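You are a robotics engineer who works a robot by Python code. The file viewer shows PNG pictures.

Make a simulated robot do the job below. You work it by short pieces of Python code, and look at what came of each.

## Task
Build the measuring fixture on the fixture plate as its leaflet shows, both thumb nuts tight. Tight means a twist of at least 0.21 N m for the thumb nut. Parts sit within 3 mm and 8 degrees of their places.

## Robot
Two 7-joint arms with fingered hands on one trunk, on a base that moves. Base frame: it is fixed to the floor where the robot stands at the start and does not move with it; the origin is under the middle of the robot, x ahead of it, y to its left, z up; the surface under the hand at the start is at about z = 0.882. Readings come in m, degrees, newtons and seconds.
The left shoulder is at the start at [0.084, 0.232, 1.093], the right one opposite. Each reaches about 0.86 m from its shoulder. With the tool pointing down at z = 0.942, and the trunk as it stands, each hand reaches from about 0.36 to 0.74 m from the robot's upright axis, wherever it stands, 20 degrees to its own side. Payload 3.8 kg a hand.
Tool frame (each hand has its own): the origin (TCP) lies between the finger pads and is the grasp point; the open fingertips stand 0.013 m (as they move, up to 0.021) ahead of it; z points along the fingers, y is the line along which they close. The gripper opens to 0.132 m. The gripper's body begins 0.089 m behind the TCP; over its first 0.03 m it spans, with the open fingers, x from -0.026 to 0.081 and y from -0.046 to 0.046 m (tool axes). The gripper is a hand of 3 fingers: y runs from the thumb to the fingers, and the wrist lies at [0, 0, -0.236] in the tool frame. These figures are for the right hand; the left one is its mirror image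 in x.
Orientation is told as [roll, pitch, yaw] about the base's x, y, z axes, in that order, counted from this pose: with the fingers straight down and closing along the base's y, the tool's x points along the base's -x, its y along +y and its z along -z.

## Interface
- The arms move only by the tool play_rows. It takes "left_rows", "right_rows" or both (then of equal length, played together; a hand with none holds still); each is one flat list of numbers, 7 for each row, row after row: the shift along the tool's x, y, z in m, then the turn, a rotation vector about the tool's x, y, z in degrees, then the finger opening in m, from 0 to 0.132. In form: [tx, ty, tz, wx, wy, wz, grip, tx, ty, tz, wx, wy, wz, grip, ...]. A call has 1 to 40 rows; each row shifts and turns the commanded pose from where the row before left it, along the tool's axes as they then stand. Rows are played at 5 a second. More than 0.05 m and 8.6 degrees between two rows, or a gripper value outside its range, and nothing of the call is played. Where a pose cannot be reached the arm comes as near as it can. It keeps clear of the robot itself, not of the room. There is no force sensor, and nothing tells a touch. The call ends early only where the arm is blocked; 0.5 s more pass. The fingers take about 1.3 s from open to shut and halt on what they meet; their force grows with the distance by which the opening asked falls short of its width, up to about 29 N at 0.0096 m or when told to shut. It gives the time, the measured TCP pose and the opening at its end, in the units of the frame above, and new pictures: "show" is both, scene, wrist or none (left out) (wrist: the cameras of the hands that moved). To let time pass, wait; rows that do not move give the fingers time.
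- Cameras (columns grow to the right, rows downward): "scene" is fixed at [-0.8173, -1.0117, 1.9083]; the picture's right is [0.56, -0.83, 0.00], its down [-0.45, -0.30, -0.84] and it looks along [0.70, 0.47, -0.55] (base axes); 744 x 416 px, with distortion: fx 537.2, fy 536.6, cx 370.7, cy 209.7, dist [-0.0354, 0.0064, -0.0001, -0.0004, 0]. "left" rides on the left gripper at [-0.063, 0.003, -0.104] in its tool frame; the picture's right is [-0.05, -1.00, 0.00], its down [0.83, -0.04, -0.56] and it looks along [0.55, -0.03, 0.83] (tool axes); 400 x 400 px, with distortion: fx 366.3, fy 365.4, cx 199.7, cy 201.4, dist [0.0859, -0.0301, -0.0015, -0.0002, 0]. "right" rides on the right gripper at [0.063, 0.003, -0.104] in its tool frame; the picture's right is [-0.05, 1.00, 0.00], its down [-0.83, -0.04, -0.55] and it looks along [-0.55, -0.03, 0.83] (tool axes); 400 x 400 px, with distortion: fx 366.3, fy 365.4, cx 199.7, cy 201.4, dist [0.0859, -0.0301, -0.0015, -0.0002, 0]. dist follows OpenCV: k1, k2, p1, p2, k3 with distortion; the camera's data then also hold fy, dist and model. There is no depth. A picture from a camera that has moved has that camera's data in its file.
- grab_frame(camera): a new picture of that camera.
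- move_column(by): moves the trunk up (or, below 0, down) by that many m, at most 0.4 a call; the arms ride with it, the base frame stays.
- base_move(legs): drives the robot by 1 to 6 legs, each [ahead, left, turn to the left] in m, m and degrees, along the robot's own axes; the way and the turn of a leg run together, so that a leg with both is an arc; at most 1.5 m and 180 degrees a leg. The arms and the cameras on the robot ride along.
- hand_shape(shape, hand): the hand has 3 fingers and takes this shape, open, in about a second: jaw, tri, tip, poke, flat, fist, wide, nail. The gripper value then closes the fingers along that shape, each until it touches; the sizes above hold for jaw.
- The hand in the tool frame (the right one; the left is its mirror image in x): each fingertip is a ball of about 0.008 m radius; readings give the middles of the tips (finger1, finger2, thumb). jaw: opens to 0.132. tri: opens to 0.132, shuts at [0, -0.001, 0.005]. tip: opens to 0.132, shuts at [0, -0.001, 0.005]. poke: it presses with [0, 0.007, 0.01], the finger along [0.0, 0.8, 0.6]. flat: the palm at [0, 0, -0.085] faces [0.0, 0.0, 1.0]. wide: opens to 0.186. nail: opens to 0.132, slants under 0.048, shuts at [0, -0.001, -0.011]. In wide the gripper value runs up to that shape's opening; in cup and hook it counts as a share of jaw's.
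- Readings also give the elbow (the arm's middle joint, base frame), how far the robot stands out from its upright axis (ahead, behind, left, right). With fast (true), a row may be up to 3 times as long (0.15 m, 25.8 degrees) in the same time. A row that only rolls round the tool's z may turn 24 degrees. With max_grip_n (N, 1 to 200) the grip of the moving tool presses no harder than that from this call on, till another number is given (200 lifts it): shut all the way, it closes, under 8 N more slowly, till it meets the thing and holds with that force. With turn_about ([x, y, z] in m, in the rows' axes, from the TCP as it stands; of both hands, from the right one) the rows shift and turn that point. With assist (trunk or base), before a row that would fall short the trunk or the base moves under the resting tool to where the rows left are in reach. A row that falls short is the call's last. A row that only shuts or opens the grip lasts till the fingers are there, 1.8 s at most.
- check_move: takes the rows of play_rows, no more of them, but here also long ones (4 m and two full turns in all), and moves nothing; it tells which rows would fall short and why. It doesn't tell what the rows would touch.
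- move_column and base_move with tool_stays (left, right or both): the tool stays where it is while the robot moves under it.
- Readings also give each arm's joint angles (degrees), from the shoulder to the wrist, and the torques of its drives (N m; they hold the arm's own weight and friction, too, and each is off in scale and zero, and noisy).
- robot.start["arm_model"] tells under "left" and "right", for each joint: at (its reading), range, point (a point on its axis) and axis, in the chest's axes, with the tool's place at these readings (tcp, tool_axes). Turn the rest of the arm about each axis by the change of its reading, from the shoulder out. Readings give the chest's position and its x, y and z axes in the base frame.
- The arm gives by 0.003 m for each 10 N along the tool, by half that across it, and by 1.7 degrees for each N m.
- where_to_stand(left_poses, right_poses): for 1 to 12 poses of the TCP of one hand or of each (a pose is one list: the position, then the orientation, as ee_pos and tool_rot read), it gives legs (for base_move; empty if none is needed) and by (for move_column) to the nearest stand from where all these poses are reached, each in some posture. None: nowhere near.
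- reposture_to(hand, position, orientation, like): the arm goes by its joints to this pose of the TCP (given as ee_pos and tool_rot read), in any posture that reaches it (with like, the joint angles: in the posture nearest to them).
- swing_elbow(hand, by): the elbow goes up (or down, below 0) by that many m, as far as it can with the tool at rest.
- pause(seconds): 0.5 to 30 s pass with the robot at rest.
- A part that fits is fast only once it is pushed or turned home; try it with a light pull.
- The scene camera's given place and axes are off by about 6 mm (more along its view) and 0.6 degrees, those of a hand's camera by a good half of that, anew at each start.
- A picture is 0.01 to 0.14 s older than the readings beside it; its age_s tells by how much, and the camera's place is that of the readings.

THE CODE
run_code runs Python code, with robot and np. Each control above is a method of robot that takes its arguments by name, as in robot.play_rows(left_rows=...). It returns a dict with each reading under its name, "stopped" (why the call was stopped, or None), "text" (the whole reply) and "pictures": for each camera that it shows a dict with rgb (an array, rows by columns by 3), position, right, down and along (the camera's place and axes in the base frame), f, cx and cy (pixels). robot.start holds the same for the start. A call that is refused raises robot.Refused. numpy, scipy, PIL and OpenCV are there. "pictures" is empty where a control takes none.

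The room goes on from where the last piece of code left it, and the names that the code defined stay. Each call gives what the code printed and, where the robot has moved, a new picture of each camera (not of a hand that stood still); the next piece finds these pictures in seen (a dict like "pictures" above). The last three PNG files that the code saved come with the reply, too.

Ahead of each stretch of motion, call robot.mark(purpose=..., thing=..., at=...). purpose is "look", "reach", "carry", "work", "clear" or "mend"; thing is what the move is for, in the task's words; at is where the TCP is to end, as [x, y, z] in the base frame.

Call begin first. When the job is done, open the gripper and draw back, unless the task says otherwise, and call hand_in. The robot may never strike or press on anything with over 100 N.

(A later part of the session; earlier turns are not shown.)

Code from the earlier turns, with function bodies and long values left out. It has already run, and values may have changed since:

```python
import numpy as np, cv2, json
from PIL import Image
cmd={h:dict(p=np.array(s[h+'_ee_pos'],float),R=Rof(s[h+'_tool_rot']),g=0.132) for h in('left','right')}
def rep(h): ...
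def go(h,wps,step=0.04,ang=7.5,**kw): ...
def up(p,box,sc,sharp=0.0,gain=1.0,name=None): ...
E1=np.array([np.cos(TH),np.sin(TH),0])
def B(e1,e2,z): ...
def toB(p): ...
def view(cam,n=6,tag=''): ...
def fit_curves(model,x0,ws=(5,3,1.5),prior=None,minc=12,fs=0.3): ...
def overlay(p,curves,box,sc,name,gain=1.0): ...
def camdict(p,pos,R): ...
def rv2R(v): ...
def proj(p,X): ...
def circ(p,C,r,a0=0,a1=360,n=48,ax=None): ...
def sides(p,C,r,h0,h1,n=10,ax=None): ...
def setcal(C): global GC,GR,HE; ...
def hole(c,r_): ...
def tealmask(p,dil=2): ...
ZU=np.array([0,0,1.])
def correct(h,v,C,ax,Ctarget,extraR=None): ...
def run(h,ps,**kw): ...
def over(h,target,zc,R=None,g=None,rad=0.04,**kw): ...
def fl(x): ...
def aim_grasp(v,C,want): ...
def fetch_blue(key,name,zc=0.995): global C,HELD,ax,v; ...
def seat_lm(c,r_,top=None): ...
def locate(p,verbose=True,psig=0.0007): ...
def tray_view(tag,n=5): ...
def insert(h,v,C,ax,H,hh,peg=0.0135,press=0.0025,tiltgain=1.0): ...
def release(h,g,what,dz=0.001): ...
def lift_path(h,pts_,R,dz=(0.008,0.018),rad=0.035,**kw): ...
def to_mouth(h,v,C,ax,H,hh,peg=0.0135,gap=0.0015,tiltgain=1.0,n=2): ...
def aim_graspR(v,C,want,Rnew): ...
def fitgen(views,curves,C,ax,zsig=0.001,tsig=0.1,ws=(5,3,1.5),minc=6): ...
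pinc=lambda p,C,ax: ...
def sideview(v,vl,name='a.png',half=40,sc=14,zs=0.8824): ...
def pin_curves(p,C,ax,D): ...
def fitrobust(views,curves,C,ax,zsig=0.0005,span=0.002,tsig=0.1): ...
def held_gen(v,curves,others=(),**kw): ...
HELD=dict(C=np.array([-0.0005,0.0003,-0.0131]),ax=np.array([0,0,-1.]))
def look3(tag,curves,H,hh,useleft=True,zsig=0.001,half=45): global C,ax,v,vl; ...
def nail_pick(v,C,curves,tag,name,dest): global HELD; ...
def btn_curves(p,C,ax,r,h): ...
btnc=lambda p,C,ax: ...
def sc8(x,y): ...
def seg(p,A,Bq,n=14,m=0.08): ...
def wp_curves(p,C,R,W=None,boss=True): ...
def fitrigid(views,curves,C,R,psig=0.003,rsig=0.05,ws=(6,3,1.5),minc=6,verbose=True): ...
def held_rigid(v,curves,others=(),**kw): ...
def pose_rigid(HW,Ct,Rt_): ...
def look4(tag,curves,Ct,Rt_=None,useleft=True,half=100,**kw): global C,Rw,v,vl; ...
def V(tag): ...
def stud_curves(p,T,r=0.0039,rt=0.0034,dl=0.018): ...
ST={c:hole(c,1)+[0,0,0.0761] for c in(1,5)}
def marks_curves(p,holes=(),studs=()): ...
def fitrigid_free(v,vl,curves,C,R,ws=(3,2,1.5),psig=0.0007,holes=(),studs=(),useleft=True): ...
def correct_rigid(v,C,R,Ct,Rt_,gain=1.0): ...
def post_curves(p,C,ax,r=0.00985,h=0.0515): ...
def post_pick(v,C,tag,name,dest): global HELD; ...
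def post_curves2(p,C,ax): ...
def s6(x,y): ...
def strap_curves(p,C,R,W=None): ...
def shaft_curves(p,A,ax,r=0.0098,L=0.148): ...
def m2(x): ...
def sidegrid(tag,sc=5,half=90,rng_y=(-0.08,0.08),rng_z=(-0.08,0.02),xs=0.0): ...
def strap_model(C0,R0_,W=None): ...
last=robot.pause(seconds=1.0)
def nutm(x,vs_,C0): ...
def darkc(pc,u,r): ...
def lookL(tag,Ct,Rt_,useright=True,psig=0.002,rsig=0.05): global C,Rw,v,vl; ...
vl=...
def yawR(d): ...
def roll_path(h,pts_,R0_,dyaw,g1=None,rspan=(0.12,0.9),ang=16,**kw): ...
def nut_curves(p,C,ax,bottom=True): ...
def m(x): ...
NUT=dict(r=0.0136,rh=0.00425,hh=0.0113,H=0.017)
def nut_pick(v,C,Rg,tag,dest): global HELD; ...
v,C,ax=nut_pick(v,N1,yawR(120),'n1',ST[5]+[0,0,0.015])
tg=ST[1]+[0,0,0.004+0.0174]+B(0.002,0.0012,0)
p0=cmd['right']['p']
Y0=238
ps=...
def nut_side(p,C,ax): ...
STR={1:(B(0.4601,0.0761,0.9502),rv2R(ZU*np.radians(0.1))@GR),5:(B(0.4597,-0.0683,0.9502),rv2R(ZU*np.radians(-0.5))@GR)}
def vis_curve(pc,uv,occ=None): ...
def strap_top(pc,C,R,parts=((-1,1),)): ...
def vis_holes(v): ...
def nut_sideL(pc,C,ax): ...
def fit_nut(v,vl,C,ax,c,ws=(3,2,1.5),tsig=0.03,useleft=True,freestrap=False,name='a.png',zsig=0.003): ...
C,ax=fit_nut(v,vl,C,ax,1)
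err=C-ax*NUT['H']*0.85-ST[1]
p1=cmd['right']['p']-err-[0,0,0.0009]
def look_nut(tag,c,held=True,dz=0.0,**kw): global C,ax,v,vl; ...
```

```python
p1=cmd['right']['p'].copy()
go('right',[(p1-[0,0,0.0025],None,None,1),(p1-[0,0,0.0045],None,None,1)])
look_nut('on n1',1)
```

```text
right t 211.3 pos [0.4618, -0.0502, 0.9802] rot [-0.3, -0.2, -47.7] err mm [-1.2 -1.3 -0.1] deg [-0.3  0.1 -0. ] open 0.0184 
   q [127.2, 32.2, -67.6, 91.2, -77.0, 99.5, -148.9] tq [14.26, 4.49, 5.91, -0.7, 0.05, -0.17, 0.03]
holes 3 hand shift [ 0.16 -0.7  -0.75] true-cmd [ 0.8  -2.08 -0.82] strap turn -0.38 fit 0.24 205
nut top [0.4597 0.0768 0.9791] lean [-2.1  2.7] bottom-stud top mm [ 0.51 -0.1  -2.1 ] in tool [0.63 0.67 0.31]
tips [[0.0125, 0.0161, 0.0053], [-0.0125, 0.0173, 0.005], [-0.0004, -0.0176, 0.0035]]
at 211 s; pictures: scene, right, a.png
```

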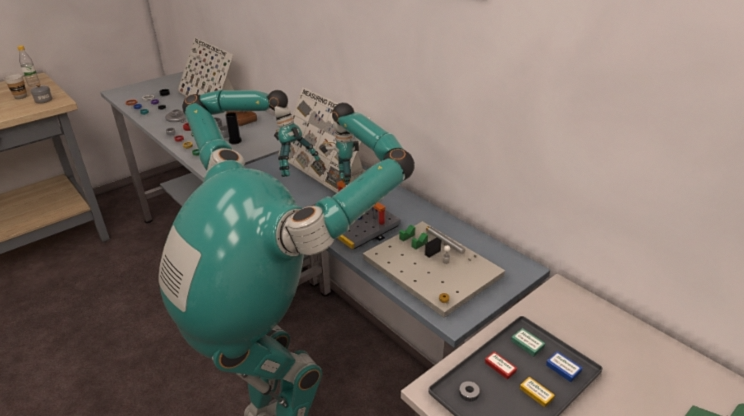

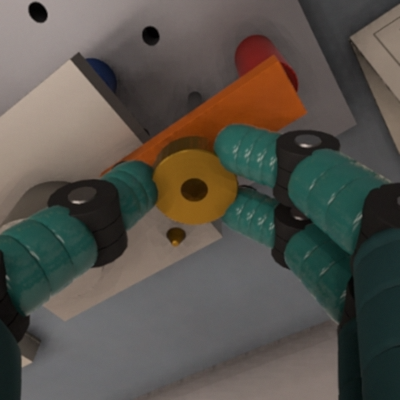

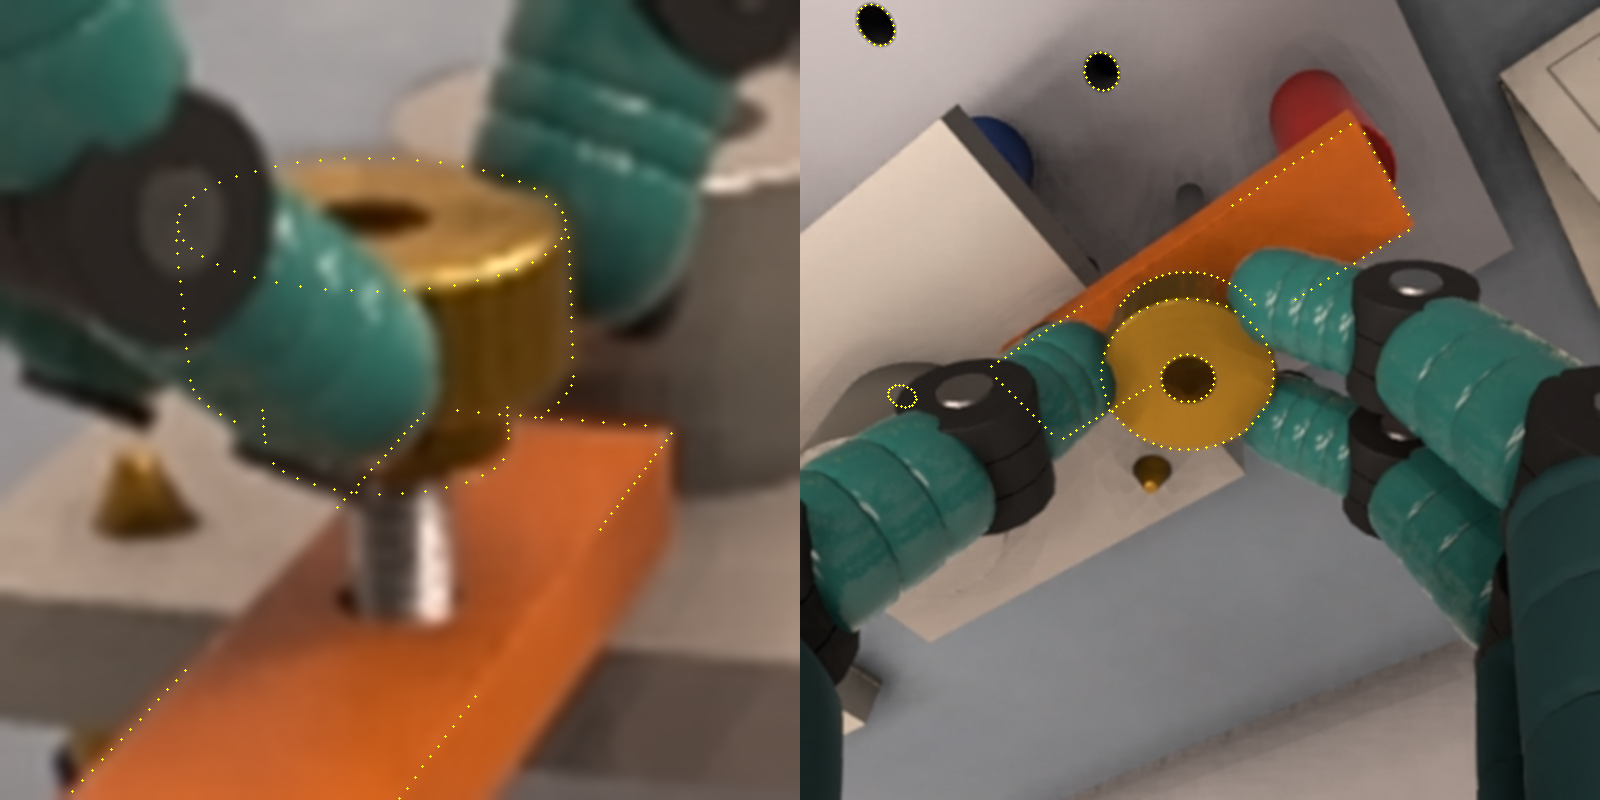

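```python
p1=cmd['right']['p'].copy()
go('right',[(p1-[0,0,0.0025]-E1*0.0002,None,None,1)])
look_nut('on2 n1',1)
def torques(n=12):
    T=[]
    for i in range(n):
        r=robot.grab_frame(camera='right'); T.append(r.get('right_joint torques'))
    return T
print(torques(3), list(robot.grab_frame(camera='right').keys()))
```

```text
right t 211.8 pos [0.4623, -0.0509, 0.9778] rot [-0.3, -0.2, -47.7] err mm [-0.6 -2.   0. ] deg [-0.3  0.1 -0. ] open 0.0184 
   q [126.9, 32.2, -67.7, 91.5, -77.2, 99.2, -148.9] tq [15.24, 4.68, 6.25, -0.82, 0.1, -0.21, 0.05]
holes 2 hand shift [ 0.27 -0.77 -0.94] true-cmd [ 1.21 -2.33 -1.87] strap turn -0.45 fit 0.21 203
nut top [0.4599 0.0765 0.9753] lean [-1.4  2.3] bottom-stud top mm [ 0.59 -0.31 -5.91] in tool [0.53 0.63 0.56]
tips [[0.0125, 0.0161, 0.0053], [-0.0125, 0.0173, 0.005], [-0.0004, -0.0176, 0.0035]]
[None, None, None] ['stopped', 'text', 'taken', 'pictures']
at 212 s; pictures: scene, right, a.png
```

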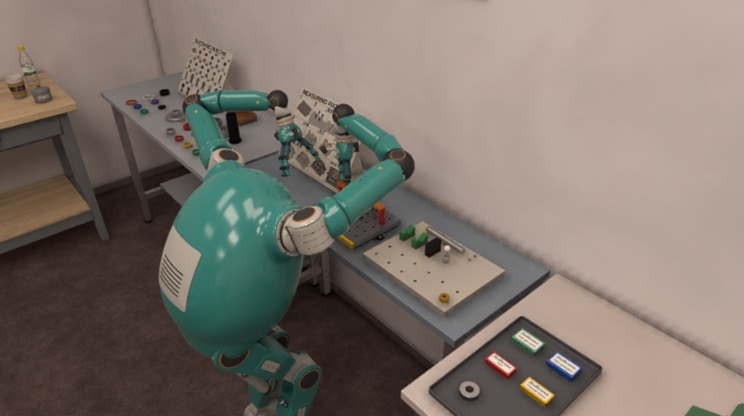

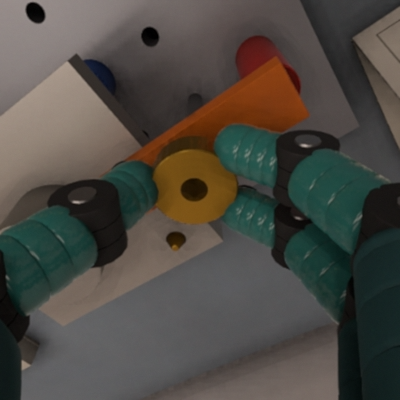

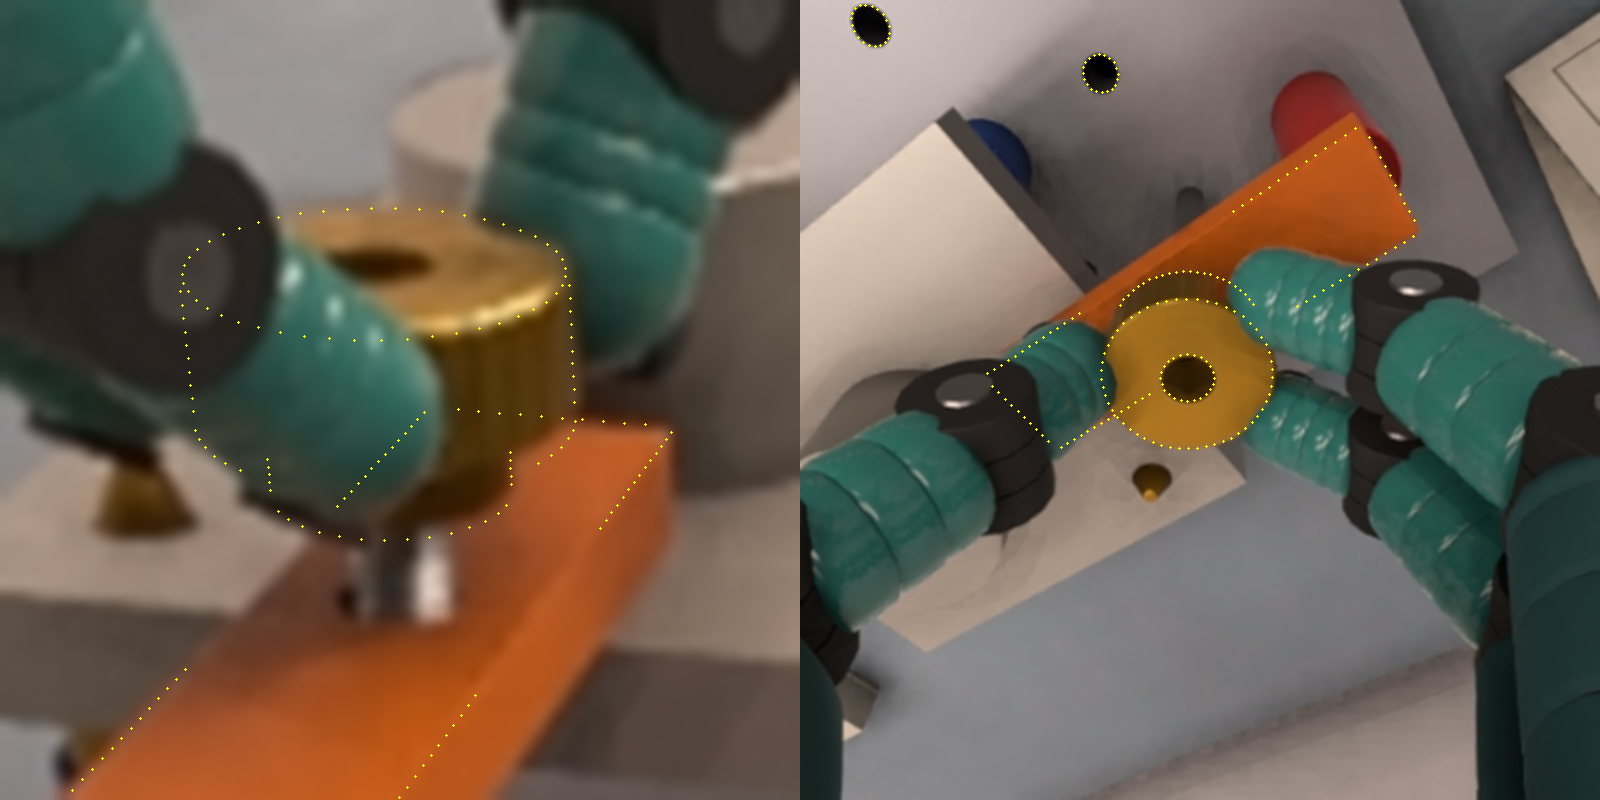

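```python
p1=cmd['right']['p'].copy()
go('right',[(p1-[0,0,0.003]-E1*0.0003,None,None,1)])
look_nut('on3 n1',1)
```

```text
right t 212.3 pos [0.4628, -0.0521, 0.9732] rot [-0.3, -0.2, -47.7] err mm [ 0.2 -3.3 -1.6] deg [-0.3  0.1 -0. ] open 0.0172 
   q [126.6, 32.2, -67.9, 91.8, -77.5, 99.0, -148.7] tq [15.64, 4.0, 7.03, -0.59, 0.34, -0.61, 0.06]
holes 2 hand shift [ 0.39 -0.47 -0.79] true-cmd [ 1.48 -2.7  -2.53] strap turn -0.58 fit 0.2 213
nut top [0.4599 0.0758 0.9717] lean [-1.9  0.5] bottom-stud top mm [ 0.74 -0.44 -9.53] in tool [0.36 0.42 0.51]
tips [[0.0125, 0.0161, 0.0053], [-0.0119, 0.0168, 0.006], [-0.0003, -0.0192, 0.0046]]
at 212 s; pictures: scene, right, a.png
```

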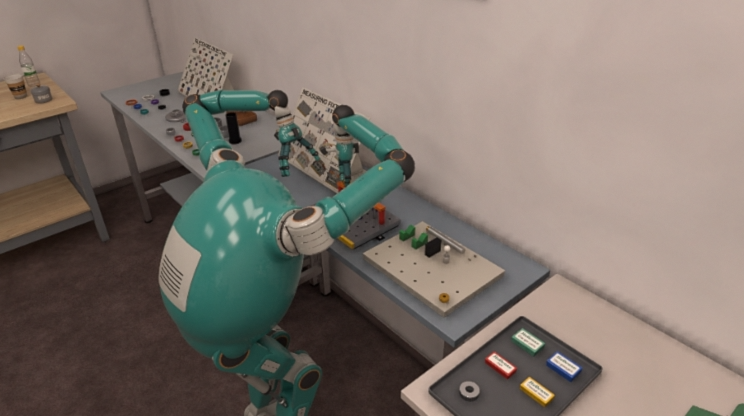

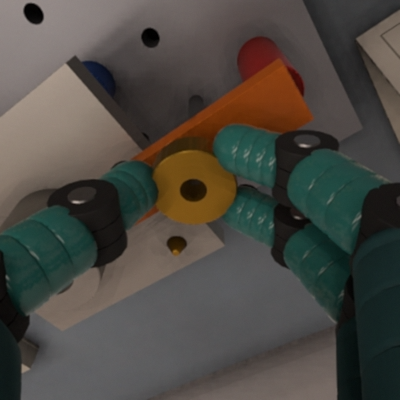

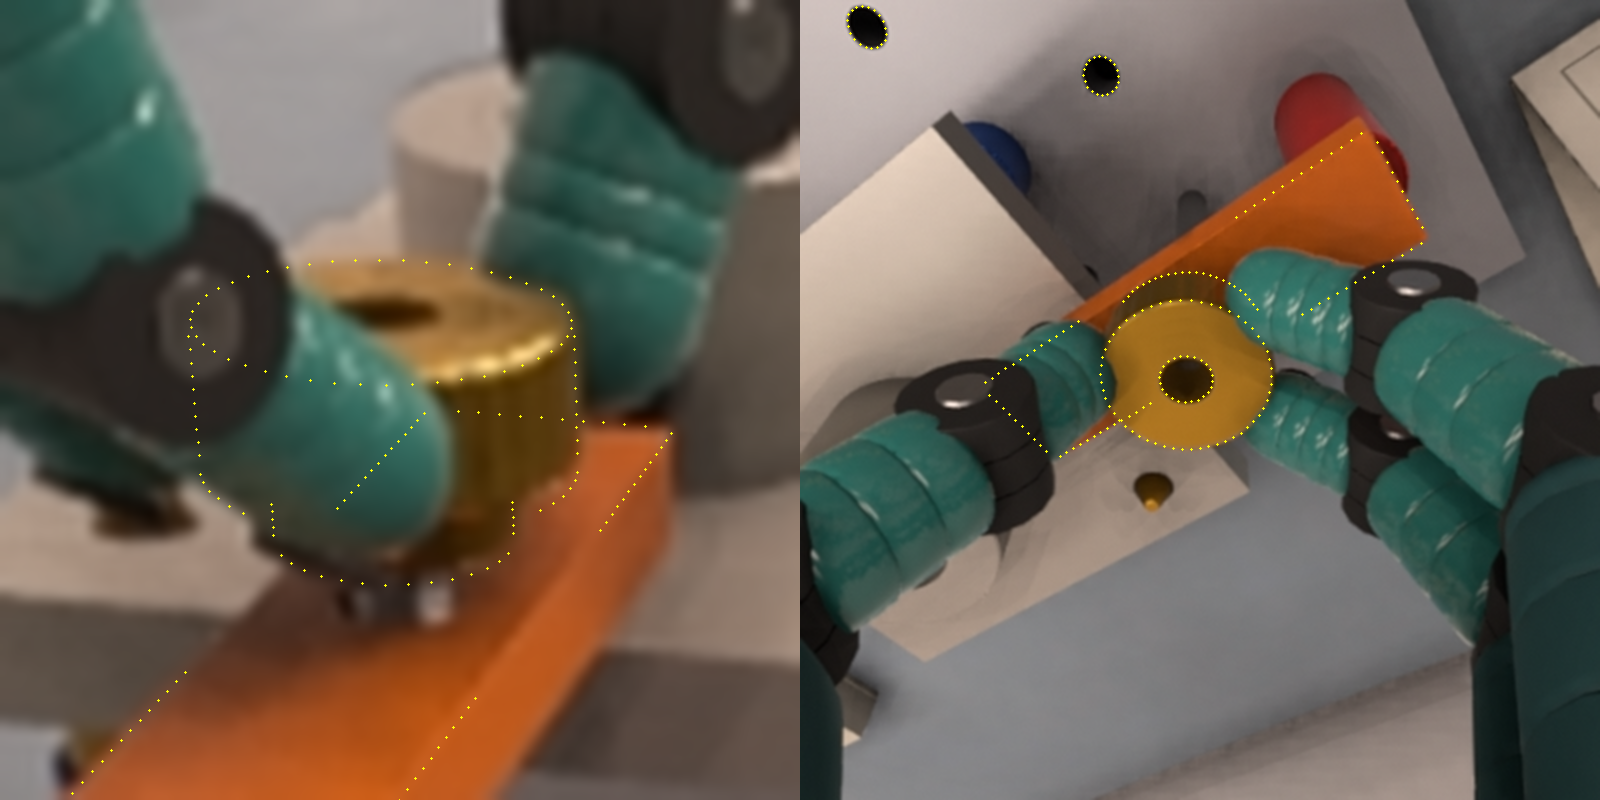

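```python
p1=cmd['right']['p'].copy()
go('right',[(p1-[0,0,0.0025]+B(0.0006,-0.0004,0),None,None,1)])
look_nut('on4 n1',1)
```

```text
right t 212.7 pos [0.4629, -0.0522, 0.9728] rot [-0.1, -0.2, -47.7] err mm [-0.1 -2.9  0.5] deg [-0.2 -0.1 -0. ] open 0.0172 
   q [126.5, 32.3, -67.9, 92.0, -77.6, 98.8, -148.7] tq [13.62, 4.09, 5.41, -0.65, 0.08, -0.41, -0.04]
holes 2 hand shift [ 0.52 -0.51 -1.  ] true-cmd [ 1.07 -2.38 -0.55] strap turn -0.58 fit 0.25 213
nut top [0.46   0.0758 0.9716] lean [-1.5  0.9] bottom-stud top mm [ 0.69 -0.58 -9.63] in tool [0.5  0.41 0.08]
tips [[0.0125, 0.0161, 0.0053], [-0.0119, 0.0168, 0.006], [-0.0003, -0.0192, 0.0046]]
at 213 s; pictures: scene, a.png
```

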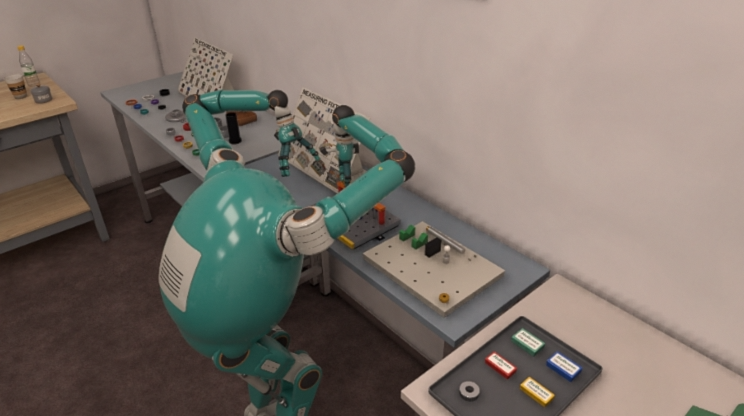

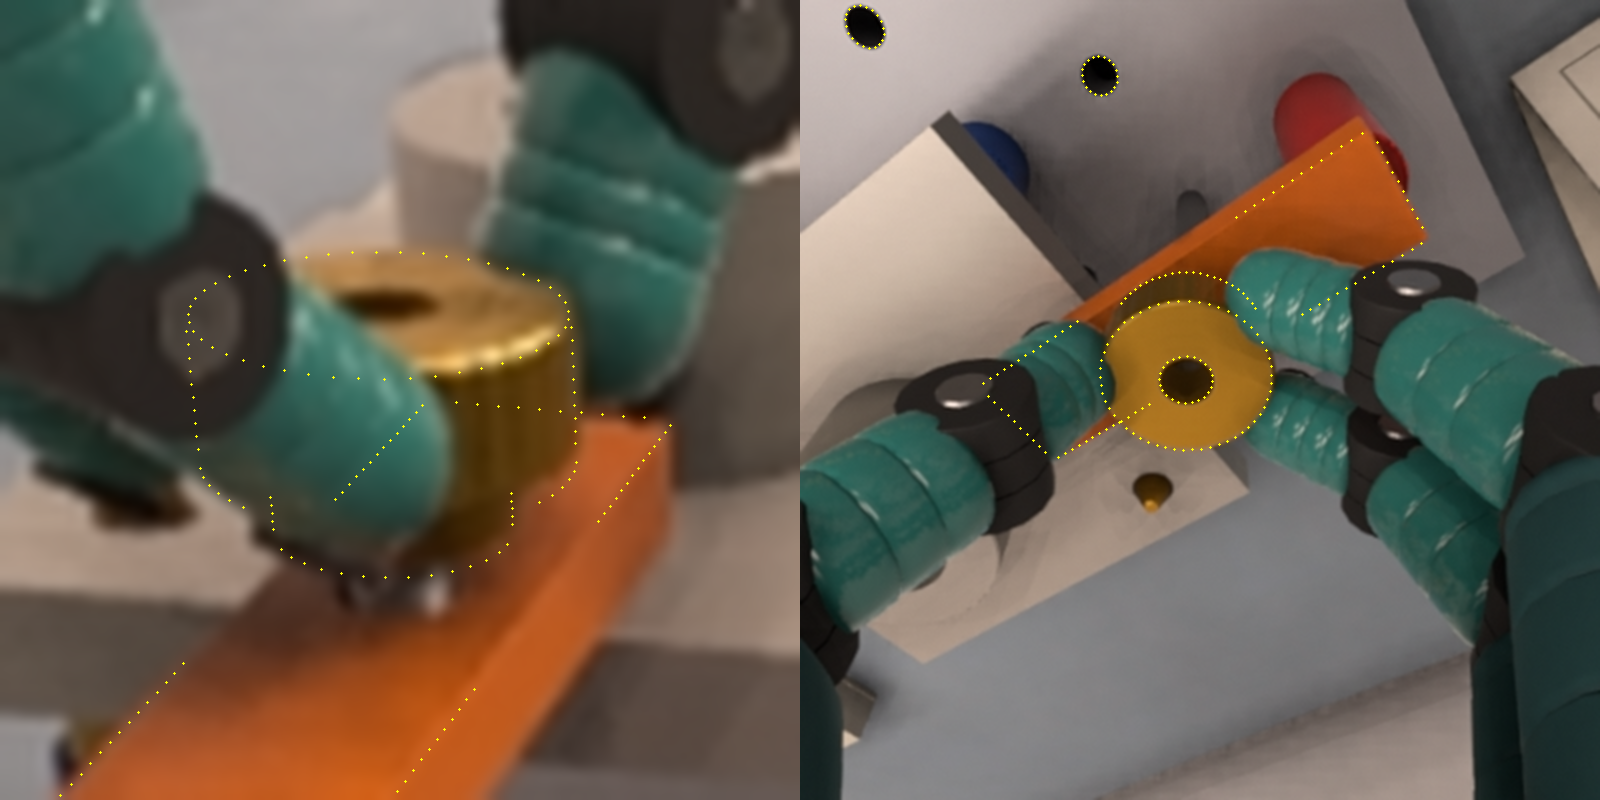

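```python
PIV=np.array([-0.0004,0.00135,0.0])
def roll(deg,g,dz=0.0,step=23.5,ease=True,pre=(),post=(),piv=None,**kw):
    """roll about the tool's z through PIV; pre/post are extra rows [dz,g]"""
    global last
    piv=PIV if piv is None else piv
    n=int(np.ceil((abs(deg)+(step if ease else 0))/step-1e-9)); w=np.ones(n)
    if ease and n>2: w[0]=w[-1]=0.5
    w=w/w.sum()
    for use_dz in ([True,False] if dz else [False]):
        rows=[[0,0,d,0,0,0,gg] for d,gg in pre]+[[0,0,(dz*k if use_dz else 0),0,0,deg*k,g] for k in w]+[[0,0,d,0,0,0,gg] for d,gg in post]
        try:
            r=robot.play_rows(right_rows=[float(x) for row in rows for x in row],turn_about=fl6(piv),**kw); break
        except robot.Refused as e:
            print('refused (dz %s):'%use_dz,e); r=None
    if r is None: return None
    last=r; c=cmd['right']; P=c['p']+c['R']@piv; R=c['R']
    for row in rows: P=P+R@np.array(row[:3]); R=R@rv2R(np.radians(row[3:6]))
    cmd['right']=dict(p=P-R@piv,R=R,g=rows[-1][6])
    if r['stopped']: print('STOPPED',r['stopped']); print(r['text'])
    rep('right'); return r
def fl6(a): return [round(float(x),6) for x in a]
robot.mark(purpose='work',thing='thumb nut',at=fl(ST[1]+[0,0,0.004]))
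r=roll(298,0.0,dz=0.0005)
if r: look_nut('turn1 n1',1,freestrap=True)
```

```text
right t 216.0 pos [0.4628, -0.052, 0.9714] rot [-0.2, 0.1, 13.9] err mm [-1.4 -1.9 -0.4] deg [-0.2  0.  -0.4] open 0.0188 
   q [152.7, 34.4, -103.7, 91.8, -51.6, 73.2, 137.1] tq [14.28, 5.46, 4.75, -3.37, 0.11, -0.19, 0.11]
holes 2 hand shift [ 0.12 -1.    0.03] true-cmd [-0.2  -2.33 -0.19] strap turn 0.07 fit 0.2 197
nut top [0.4597 0.0751 0.9712] lean [-2.2 -1.5] bottom-stud top mm [  0.59  -0.55 -10.02] in tool [0.4  0.58 0.35]
tips [[0.0125, 0.0161, 0.0053], [-0.012, 0.0165, 0.0053], [0.0006, -0.0182, 0.0039]]
at 216 s; pictures: scene, right, a.png
```

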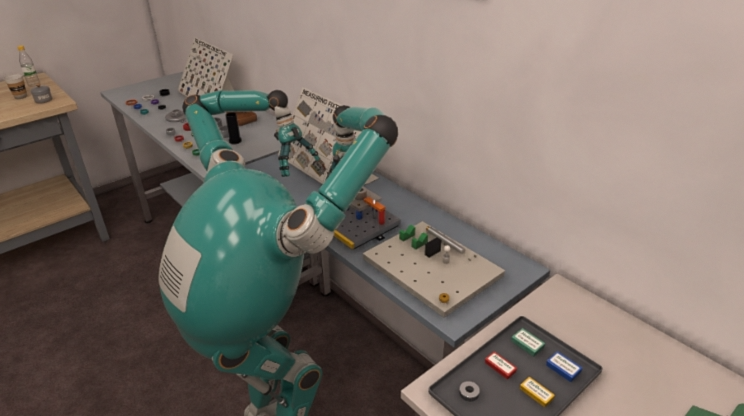

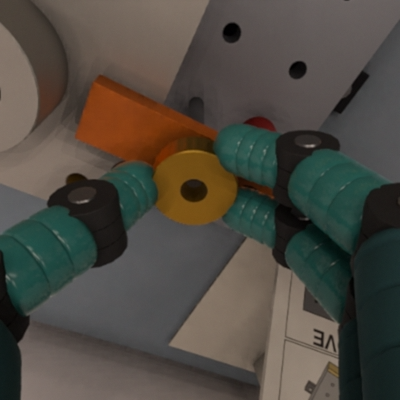

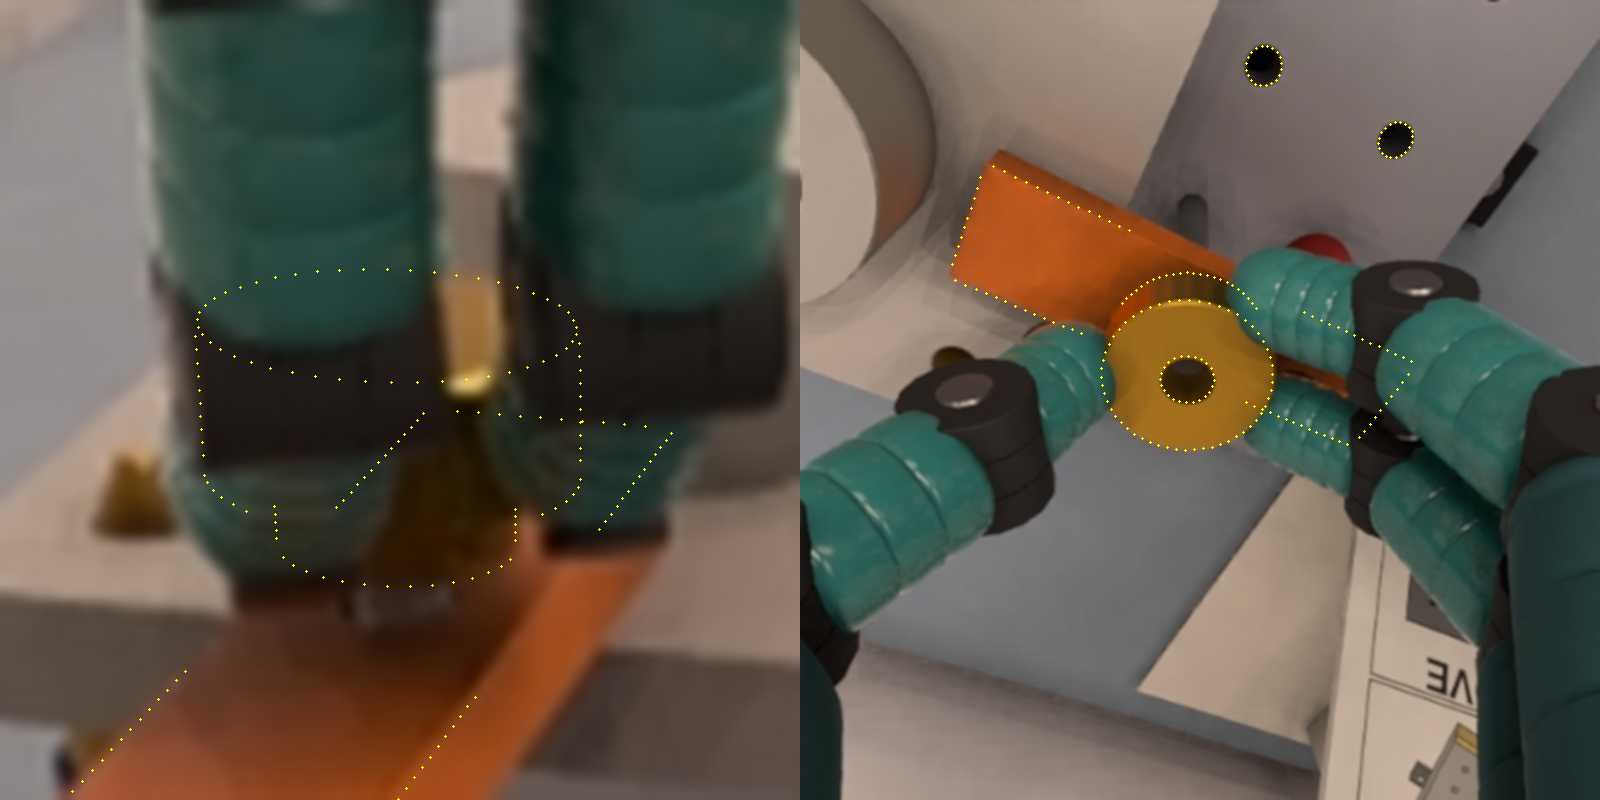

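```python
r=roll(-298,0.035,dz=0.0,pre=[(-0.0004,0.035),(0,0.035)])
look_nut('back1 n1',1,held=False,dz=-0.0005,freestrap=True)
```

```text
right t 220.6 pos [0.4629, -0.05, 0.9715] rot [-0.2, -0.2, -47.4] err mm [-0.1 -0.7 -0.7] deg [-0.3  0.   0.3] open 0.034 
   q [126.7, 32.2, -67.5, 91.9, -77.6, 99.3, -148.9] tq [14.63, 4.63, 6.61, -0.81, -0.03, -0.06, -0.01]
holes 2 hand shift [ 0.25 -0.65 -0.53] true-cmd [ 0.72 -2.09 -1.13] strap turn -0.56 fit 0.14 242
nut top [0.46   0.0757 0.9712] lean [ 0.2 -1. ] bottom-stud top mm [  0.15  -0.12 -10.03] in tool [ 0.02  0.22 -0.2 ]
tips [[0.0122, 0.0249, 0.0055], [-0.0118, 0.0259, 0.0066], [0.0005, -0.0273, 0.0041]]
at 221 s; pictures: scene, right, a.png
```

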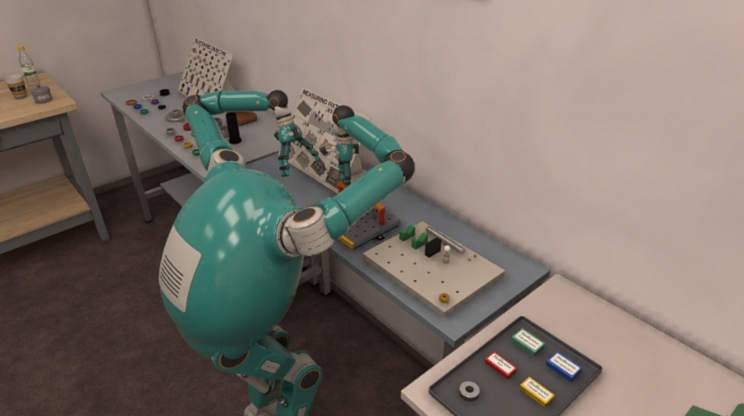

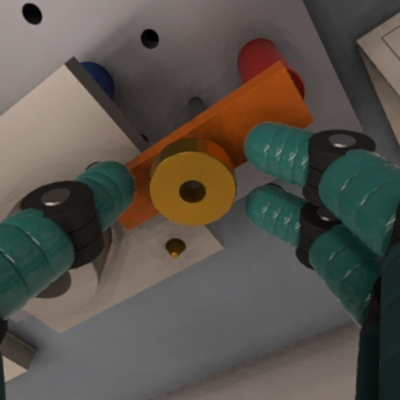

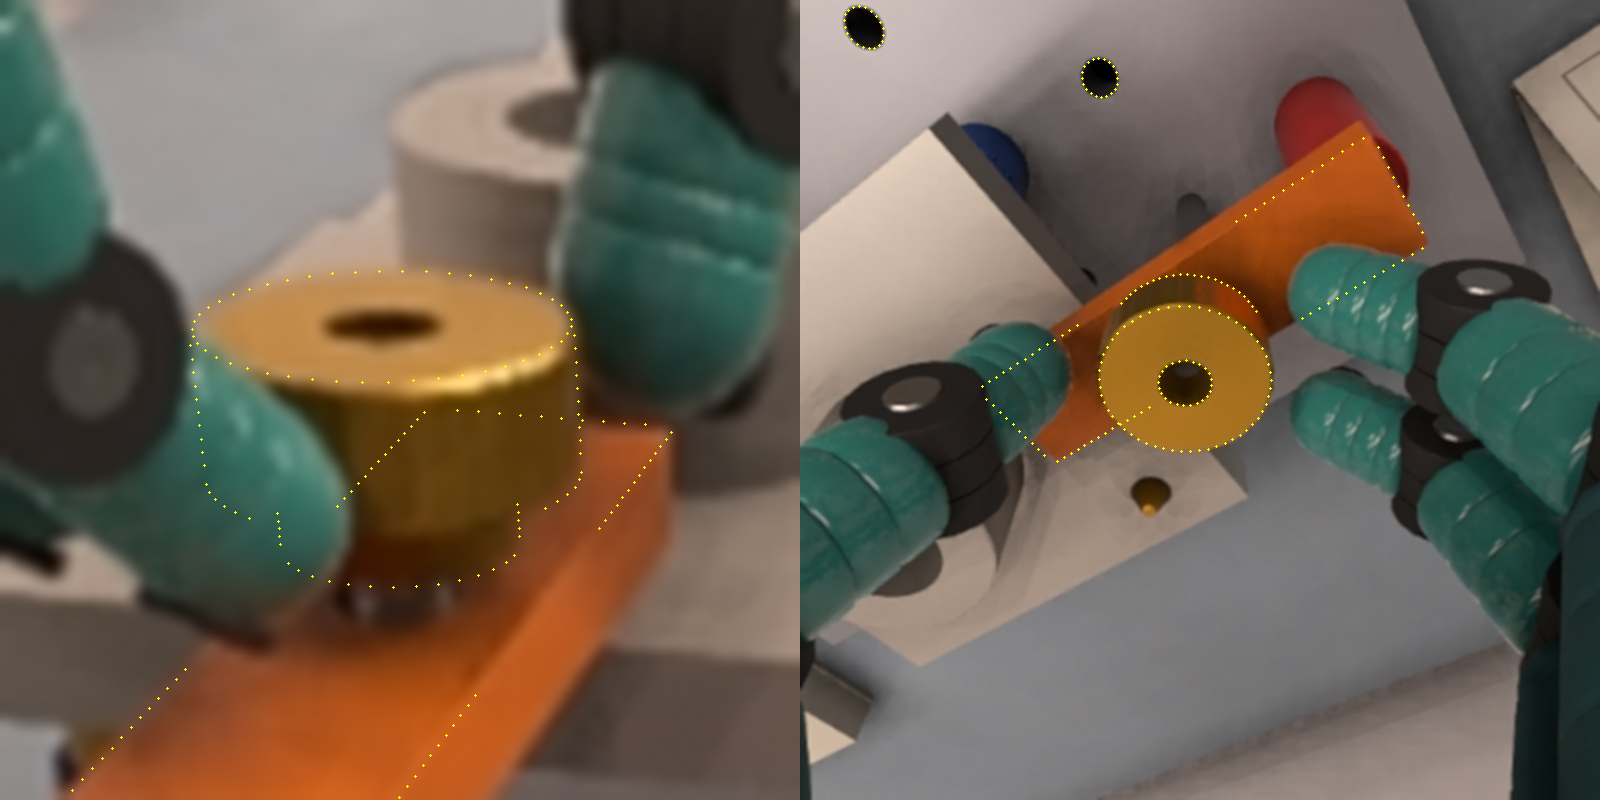

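```python
def nut_z(vl,c,z0):
    pc=vl['cal']; a=pc['avg'].sum(2); z=z0
    for it in range(3):
        X=np.r_[ST[c][:2],z]; u=proj(pc,X); s_=366/np.linalg.norm(X-pc['position'])
        y,x_=np.mgrid[0:400,0:400]; m_=((x_-u[0])/(0.0075*s_))**2+((y-u[1])/(0.0026*s_))**2<1
        w=np.clip(np.percentile(a[m_],80)-a[m_]-25,0,None); cen=np.array([(x_[m_]*w).sum(),(y[m_]*w).sum()])/w.sum()
        zs=np.linspace(z-0.004,z+0.004,161); U=proj(pc,np.c_[np.tile(ST[c][:2],(161,1)),zs]); z=zs[np.argmin(np.linalg.norm(U-cen,axis=1))]
    return z
for t in ['L on3 n1','L on4 n1','L back1 n1']: print(t,round(nut_z(V(t),1,0.9713),5))
def stroke(dz,n=8,deg=298,tag='',c=1,z0=None):
    r=roll(deg,0.0,dz=dz,pre=[(0,0.0)],max_grip_n=n)
    if r is None or r['stopped']: raise SystemExit
    tq=r['right_joint torques'][6]
    r=roll(-deg,0.035,pre=[(0,0.035),(0,0.035)])
    if r is None or r['stopped']: raise SystemExit
    return tq
for k in (2,3):
    tq=stroke(0.001)
    look_nut('back%d n1'%k,1,held=False,dz=-0.001,freestrap=True)
    print('stroke',k,'tq7',tq,'nut z',round(nut_z(vl,1,C[2]),5))
```

```text
L on3 n1 0.9723
L on4 n1 0.9722
L back1 n1 0.9712
right t 224.8 pos [0.4633, -0.0512, 0.9706] rot [0.2, 0.2, 14.2] err mm [-0.9 -1.1 -0.6] deg [ 0.1  0.2 -0.1] open 0.0196 
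   q [151.8, 34.6, -102.7, 91.9, -52.5, 73.5, 137.5] tq [14.43, 4.92, 5.12, -4.12, 0.12, -0.41, 0.05]
right t 229.3 pos [0.4634, -0.0507, 0.9709] rot [-0.3, -0.1, -47.3] err mm [ 0.4 -1.4 -0.3] deg [-0.3  0.2  0.4] open 0.0334 
   q [126.1, 32.0, -67.6, 91.8, -78.0, 99.2, -149.0] tq [15.21, 4.24, 6.36, -0.94, 0.06, -0.01, 0.04]
holes 2 hand shift [ 0.19 -0.64 -0.52] true-cmd [ 0.99 -1.79 -1.43] strap turn -0.55 fit 0.14 242
nut top [0.4599 0.0757 0.9703] lean [-0.2 -1.3] bottom-stud top mm [  0.2   -0.02 -10.94] in tool [ 0.16 -0.19 -0.58]
tips [[0.012, 0.0252, 0.0048], [-0.0124, 0.0254, 0.0049], [0.0001, -0.0268, 0.0051]]
stroke 2 tq7 0.05 nut z 0.97018
right t 233.3 pos [0.4628, -0.0512, 0.9684] rot [-0.1, 0.2, 14.2] err mm [-1.4 -1.1 -1.8] deg [-0.1  0.2 -0.1] open 0.0187 
   q [151.5, 34.6, -102.3, 92.0, -53.0, 73.8, 137.9] tq [14.11, 5.75, 5.23, -3.85, -0.05, -0.25, 0.01]
right t 237.8 pos [0.4618, -0.0496, 0.9706] rot [0.1, -0.2, -47.3] err mm [-1.2 -0.3  0.4] deg [-0.1 -0.2  0.4] open 0.0348 
   q [126.4, 32.2, -67.3, 92.2, -77.9, 99.1, -148.7] tq [14.87, 4.11, 6.29, -1.39, 0.06, 0.09, 0.02]
holes 2 hand shift [ 0.45 -0.54 -0.73] true-cmd [ 0.09 -1.17 -1.39] strap turn -0.59 fit 0.18 249
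nut top [0.4599 0.0758 0.969 ] lean [-0.3 -0.3] bottom-stud top mm [  0.29  -0.24 -12.26] in tool [-0.93 -0.15 -0.23]
tips [[0.0117, 0.0265, 0.0051], [-0.0122, 0.026, 0.0045], [0.0012, -0.027, 0.0033]]
stroke 3 tq7 0.01 nut z 0.96917
at 238 s; pictures: scene, a.png
```

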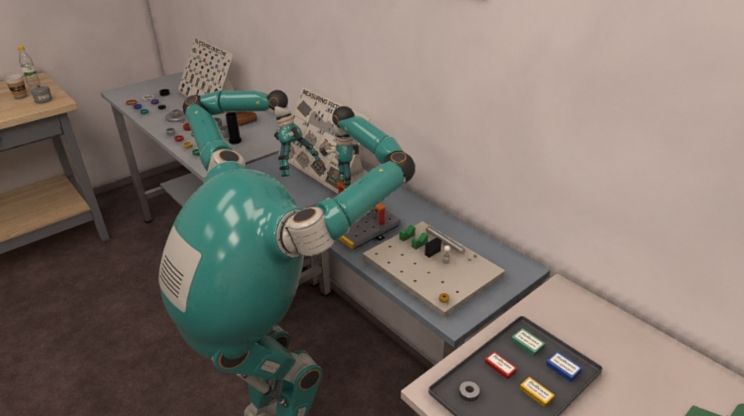

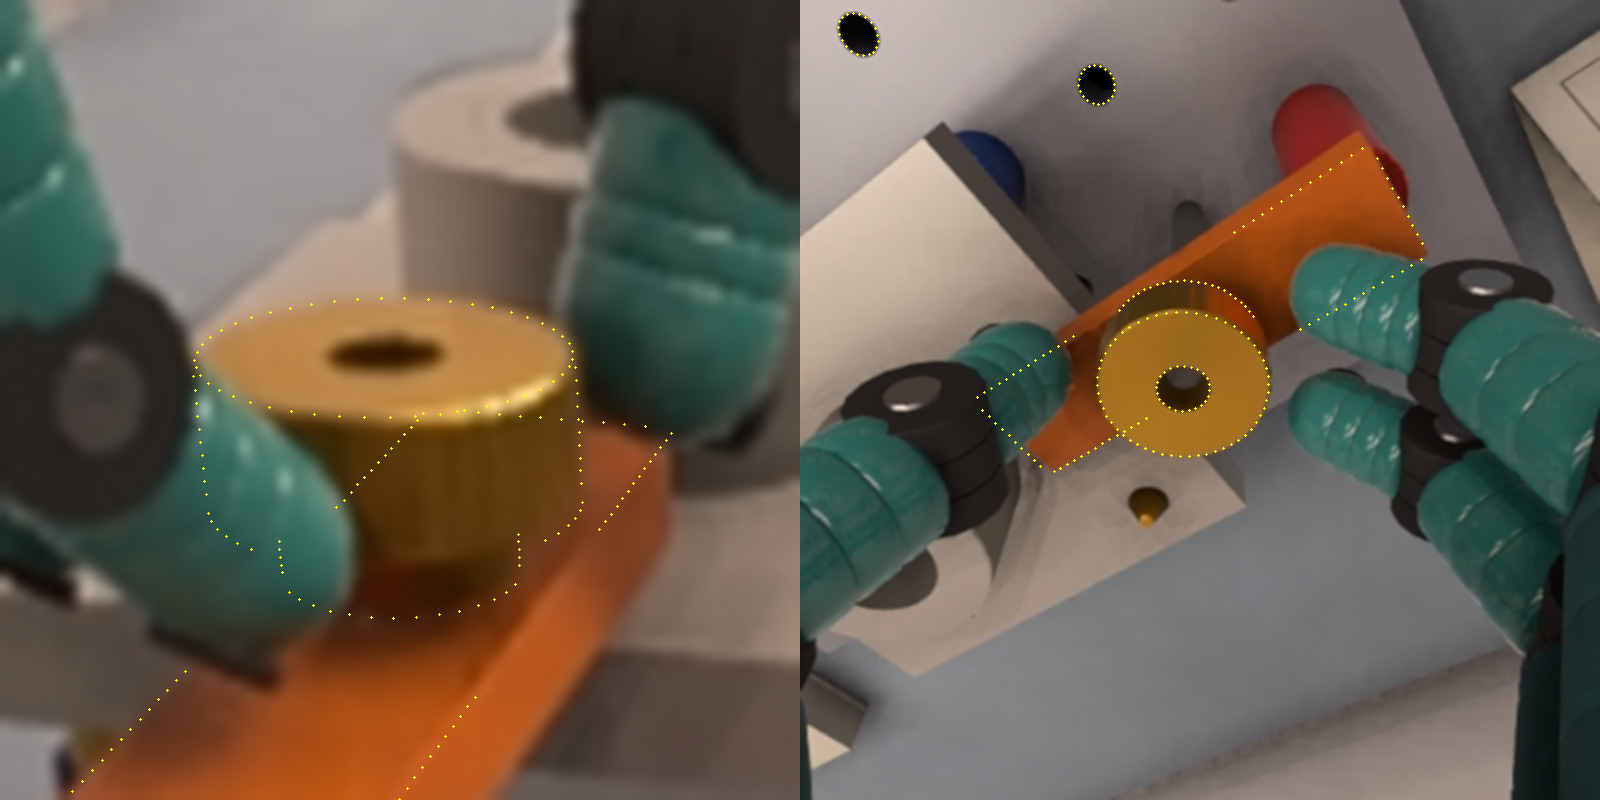

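```python
tq=stroke(0.0002)
look_nut('back4 n1',1,held=False,dz=-0.001,freestrap=True)
z4=nut_z(vl,1,C[2]); print('stroke 4 tq7',tq,'nut z',round(z4,5))
if z4<0.9684:
    r=roll(298,0.0,dz=0.0,pre=[(0,0.0)],max_grip_n=8)
    look_nut('turn5 n1',1,held=False,dz=-0.001,freestrap=True,useleft=False)
    print(r['right_joint torques'],r['right_fingertips'])
```

```text
right t 241.9 pos [0.4628, -0.0518, 0.9686] rot [0.0, 0.4, 14.3] err mm [-1.4 -1.7 -1.4] deg [-0.1  0.4 -0. ] open 0.0182 
   q [151.0, 34.8, -101.6, 92.1, -53.5, 74.2, 138.1] tq [14.91, 5.69, 5.57, -4.74, -0.19, -0.33, 0.0]
right t 246.4 pos [0.4626, -0.0502, 0.9691] rot [0.0, -0.1, -47.4] err mm [-0.4 -0.9 -0.9] deg [-0.1 -0.1  0.3] open 0.0335 
   q [126.6, 32.4, -67.3, 92.1, -77.7, 99.3, -148.8] tq [14.97, 4.67, 6.19, -0.98, 0.02, -0.07, 0.06]
holes 2 hand shift [ 0.41 -0.52 -0.84] true-cmd [ 0.81 -2.12 -1.73] strap turn -0.62 fit 0.22 237
nut top [0.4598 0.0758 0.9678] lean [-1.9  0.1] bottom-stud top mm [  0.6   -0.3  -13.45] in tool [0.33 0.22 0.42]
tips [[0.0121, 0.0252, 0.005], [-0.0122, 0.0264, 0.0064], [-0.0002, -0.0255, 0.0051]]
stroke 4 tq7 0.0 nut z 0.96812
right t 250.7 pos [0.4633, -0.0517, 0.9689] rot [0.0, 0.3, 14.6] err mm [-0.9 -1.6 -1.1] deg [-0.1  0.3  0.3] open 0.0208 
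   q [149.8, 34.9, -100.4, 92.0, -54.6, 74.9, 138.3] tq [15.33, 5.92, 5.76, -4.42, 0.03, 0.02, 0.1]
holes 2 hand shift [-0.67 -0.89  0.77] true-cmd [-1.28 -2.13 -0.47] strap turn -0.2 fit 0.2 159
nut top [0.4588 0.0751 0.9682] lean [-2.5 -1.1] bottom-stud top mm [ -0.22  -0.63 -13.04] in tool [0.33 0.32 1.28]
tips [[0.012, 0.0147, 0.0036], [-0.0119, 0.0167, 0.0049], [0.0, -0.0185, 0.0041]]
[15.33, 5.92, 5.76, -4.42, 0.03, 0.02, 0.1] [[0.012, 0.0147, 0.0036], [-0.0119, 0.0167, 0.0049], [0.0, -0.0185, 0.0041]]
at 251 s; pictures: scene, right, a.png
```

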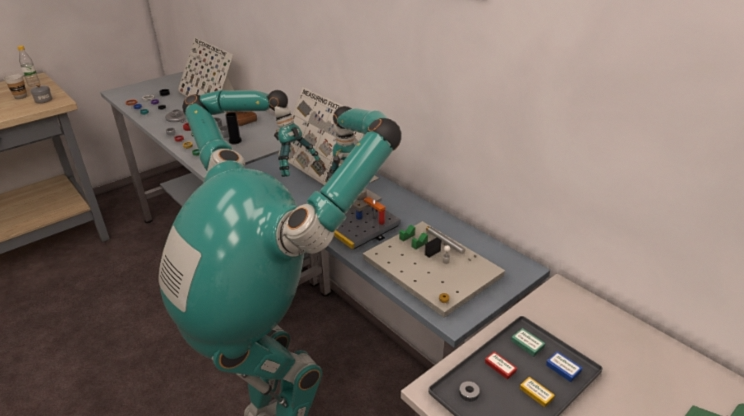

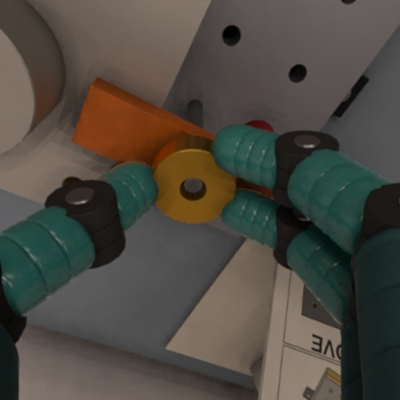

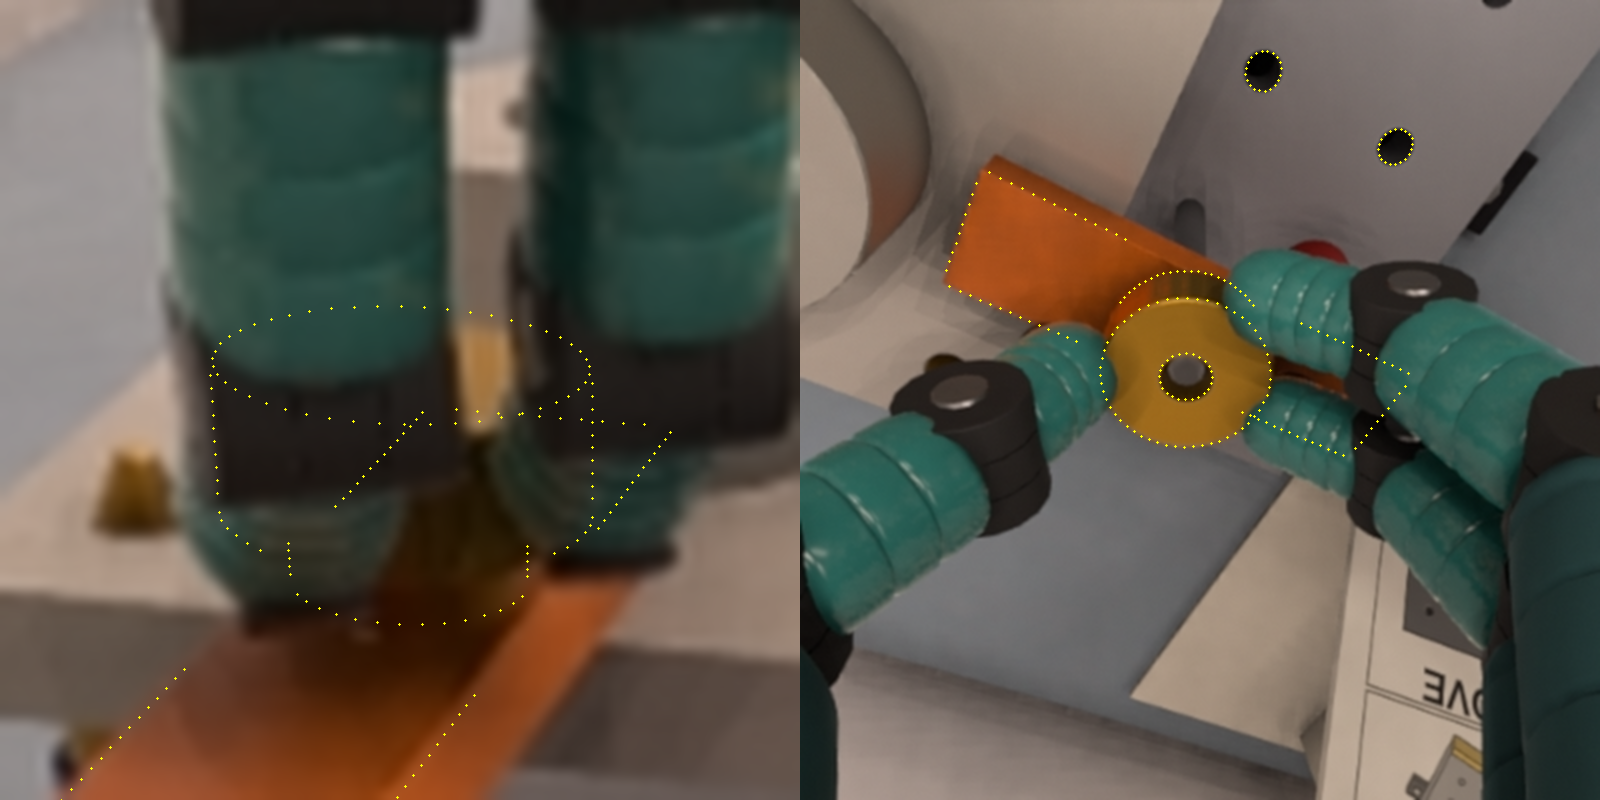

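```python
r=roll(-298,0.035,pre=[(0,0.035),(0,0.035)])
look_nut('back5 n1',1,held=False,dz=-0.001,freestrap=True)
z5=nut_z(vl,1,C[2]); print('nut z',round(z5,5),'moved',round((z4-z5)*1000,2))
ims=[]
for t in ['L back3 n1','L back4 n1','L back5 n1']:
    pc=V(t)['cal']; u=proj(pc,ST[1]).astype(int); ims.append(up(pc,(u[0]-25,u[1]-25,u[0]+25,u[1]+25),12,0.3,1.5)[::-1,::-1])
Image.fromarray(np.concatenate(ims,1)).save('b.png')
```

```text
right t 255.2 pos [0.4627, -0.0509, 0.9699] rot [-0.2, -0.1, -47.4] err mm [-0.3 -1.6 -0.1] deg [-0.2  0.1  0.3] open 0.0348 
   q [126.1, 32.0, -66.7, 92.0, -78.2, 99.8, -148.7] tq [14.65, 4.99, 6.19, -0.91, -0.01, -0.03, 0.03]
holes 2 hand shift [ 0.13 -0.57 -0.64] true-cmd [ 0.2  -1.9  -1.13] strap turn -0.67 fit 0.18 247
nut top [0.4598 0.0757 0.967 ] lean [-0.8 -0.7] bottom-stud top mm [  0.28  -0.22 -14.26] in tool [-0.38  0.25  1.83]
tips [[0.012, 0.0248, 0.0047], [-0.0119, 0.0252, 0.005], [-0.0002, -0.0253, 0.0043]]
nut z 0.96716 moved 0.96
at 255 s; pictures: scene, right, a.png, b.png
```

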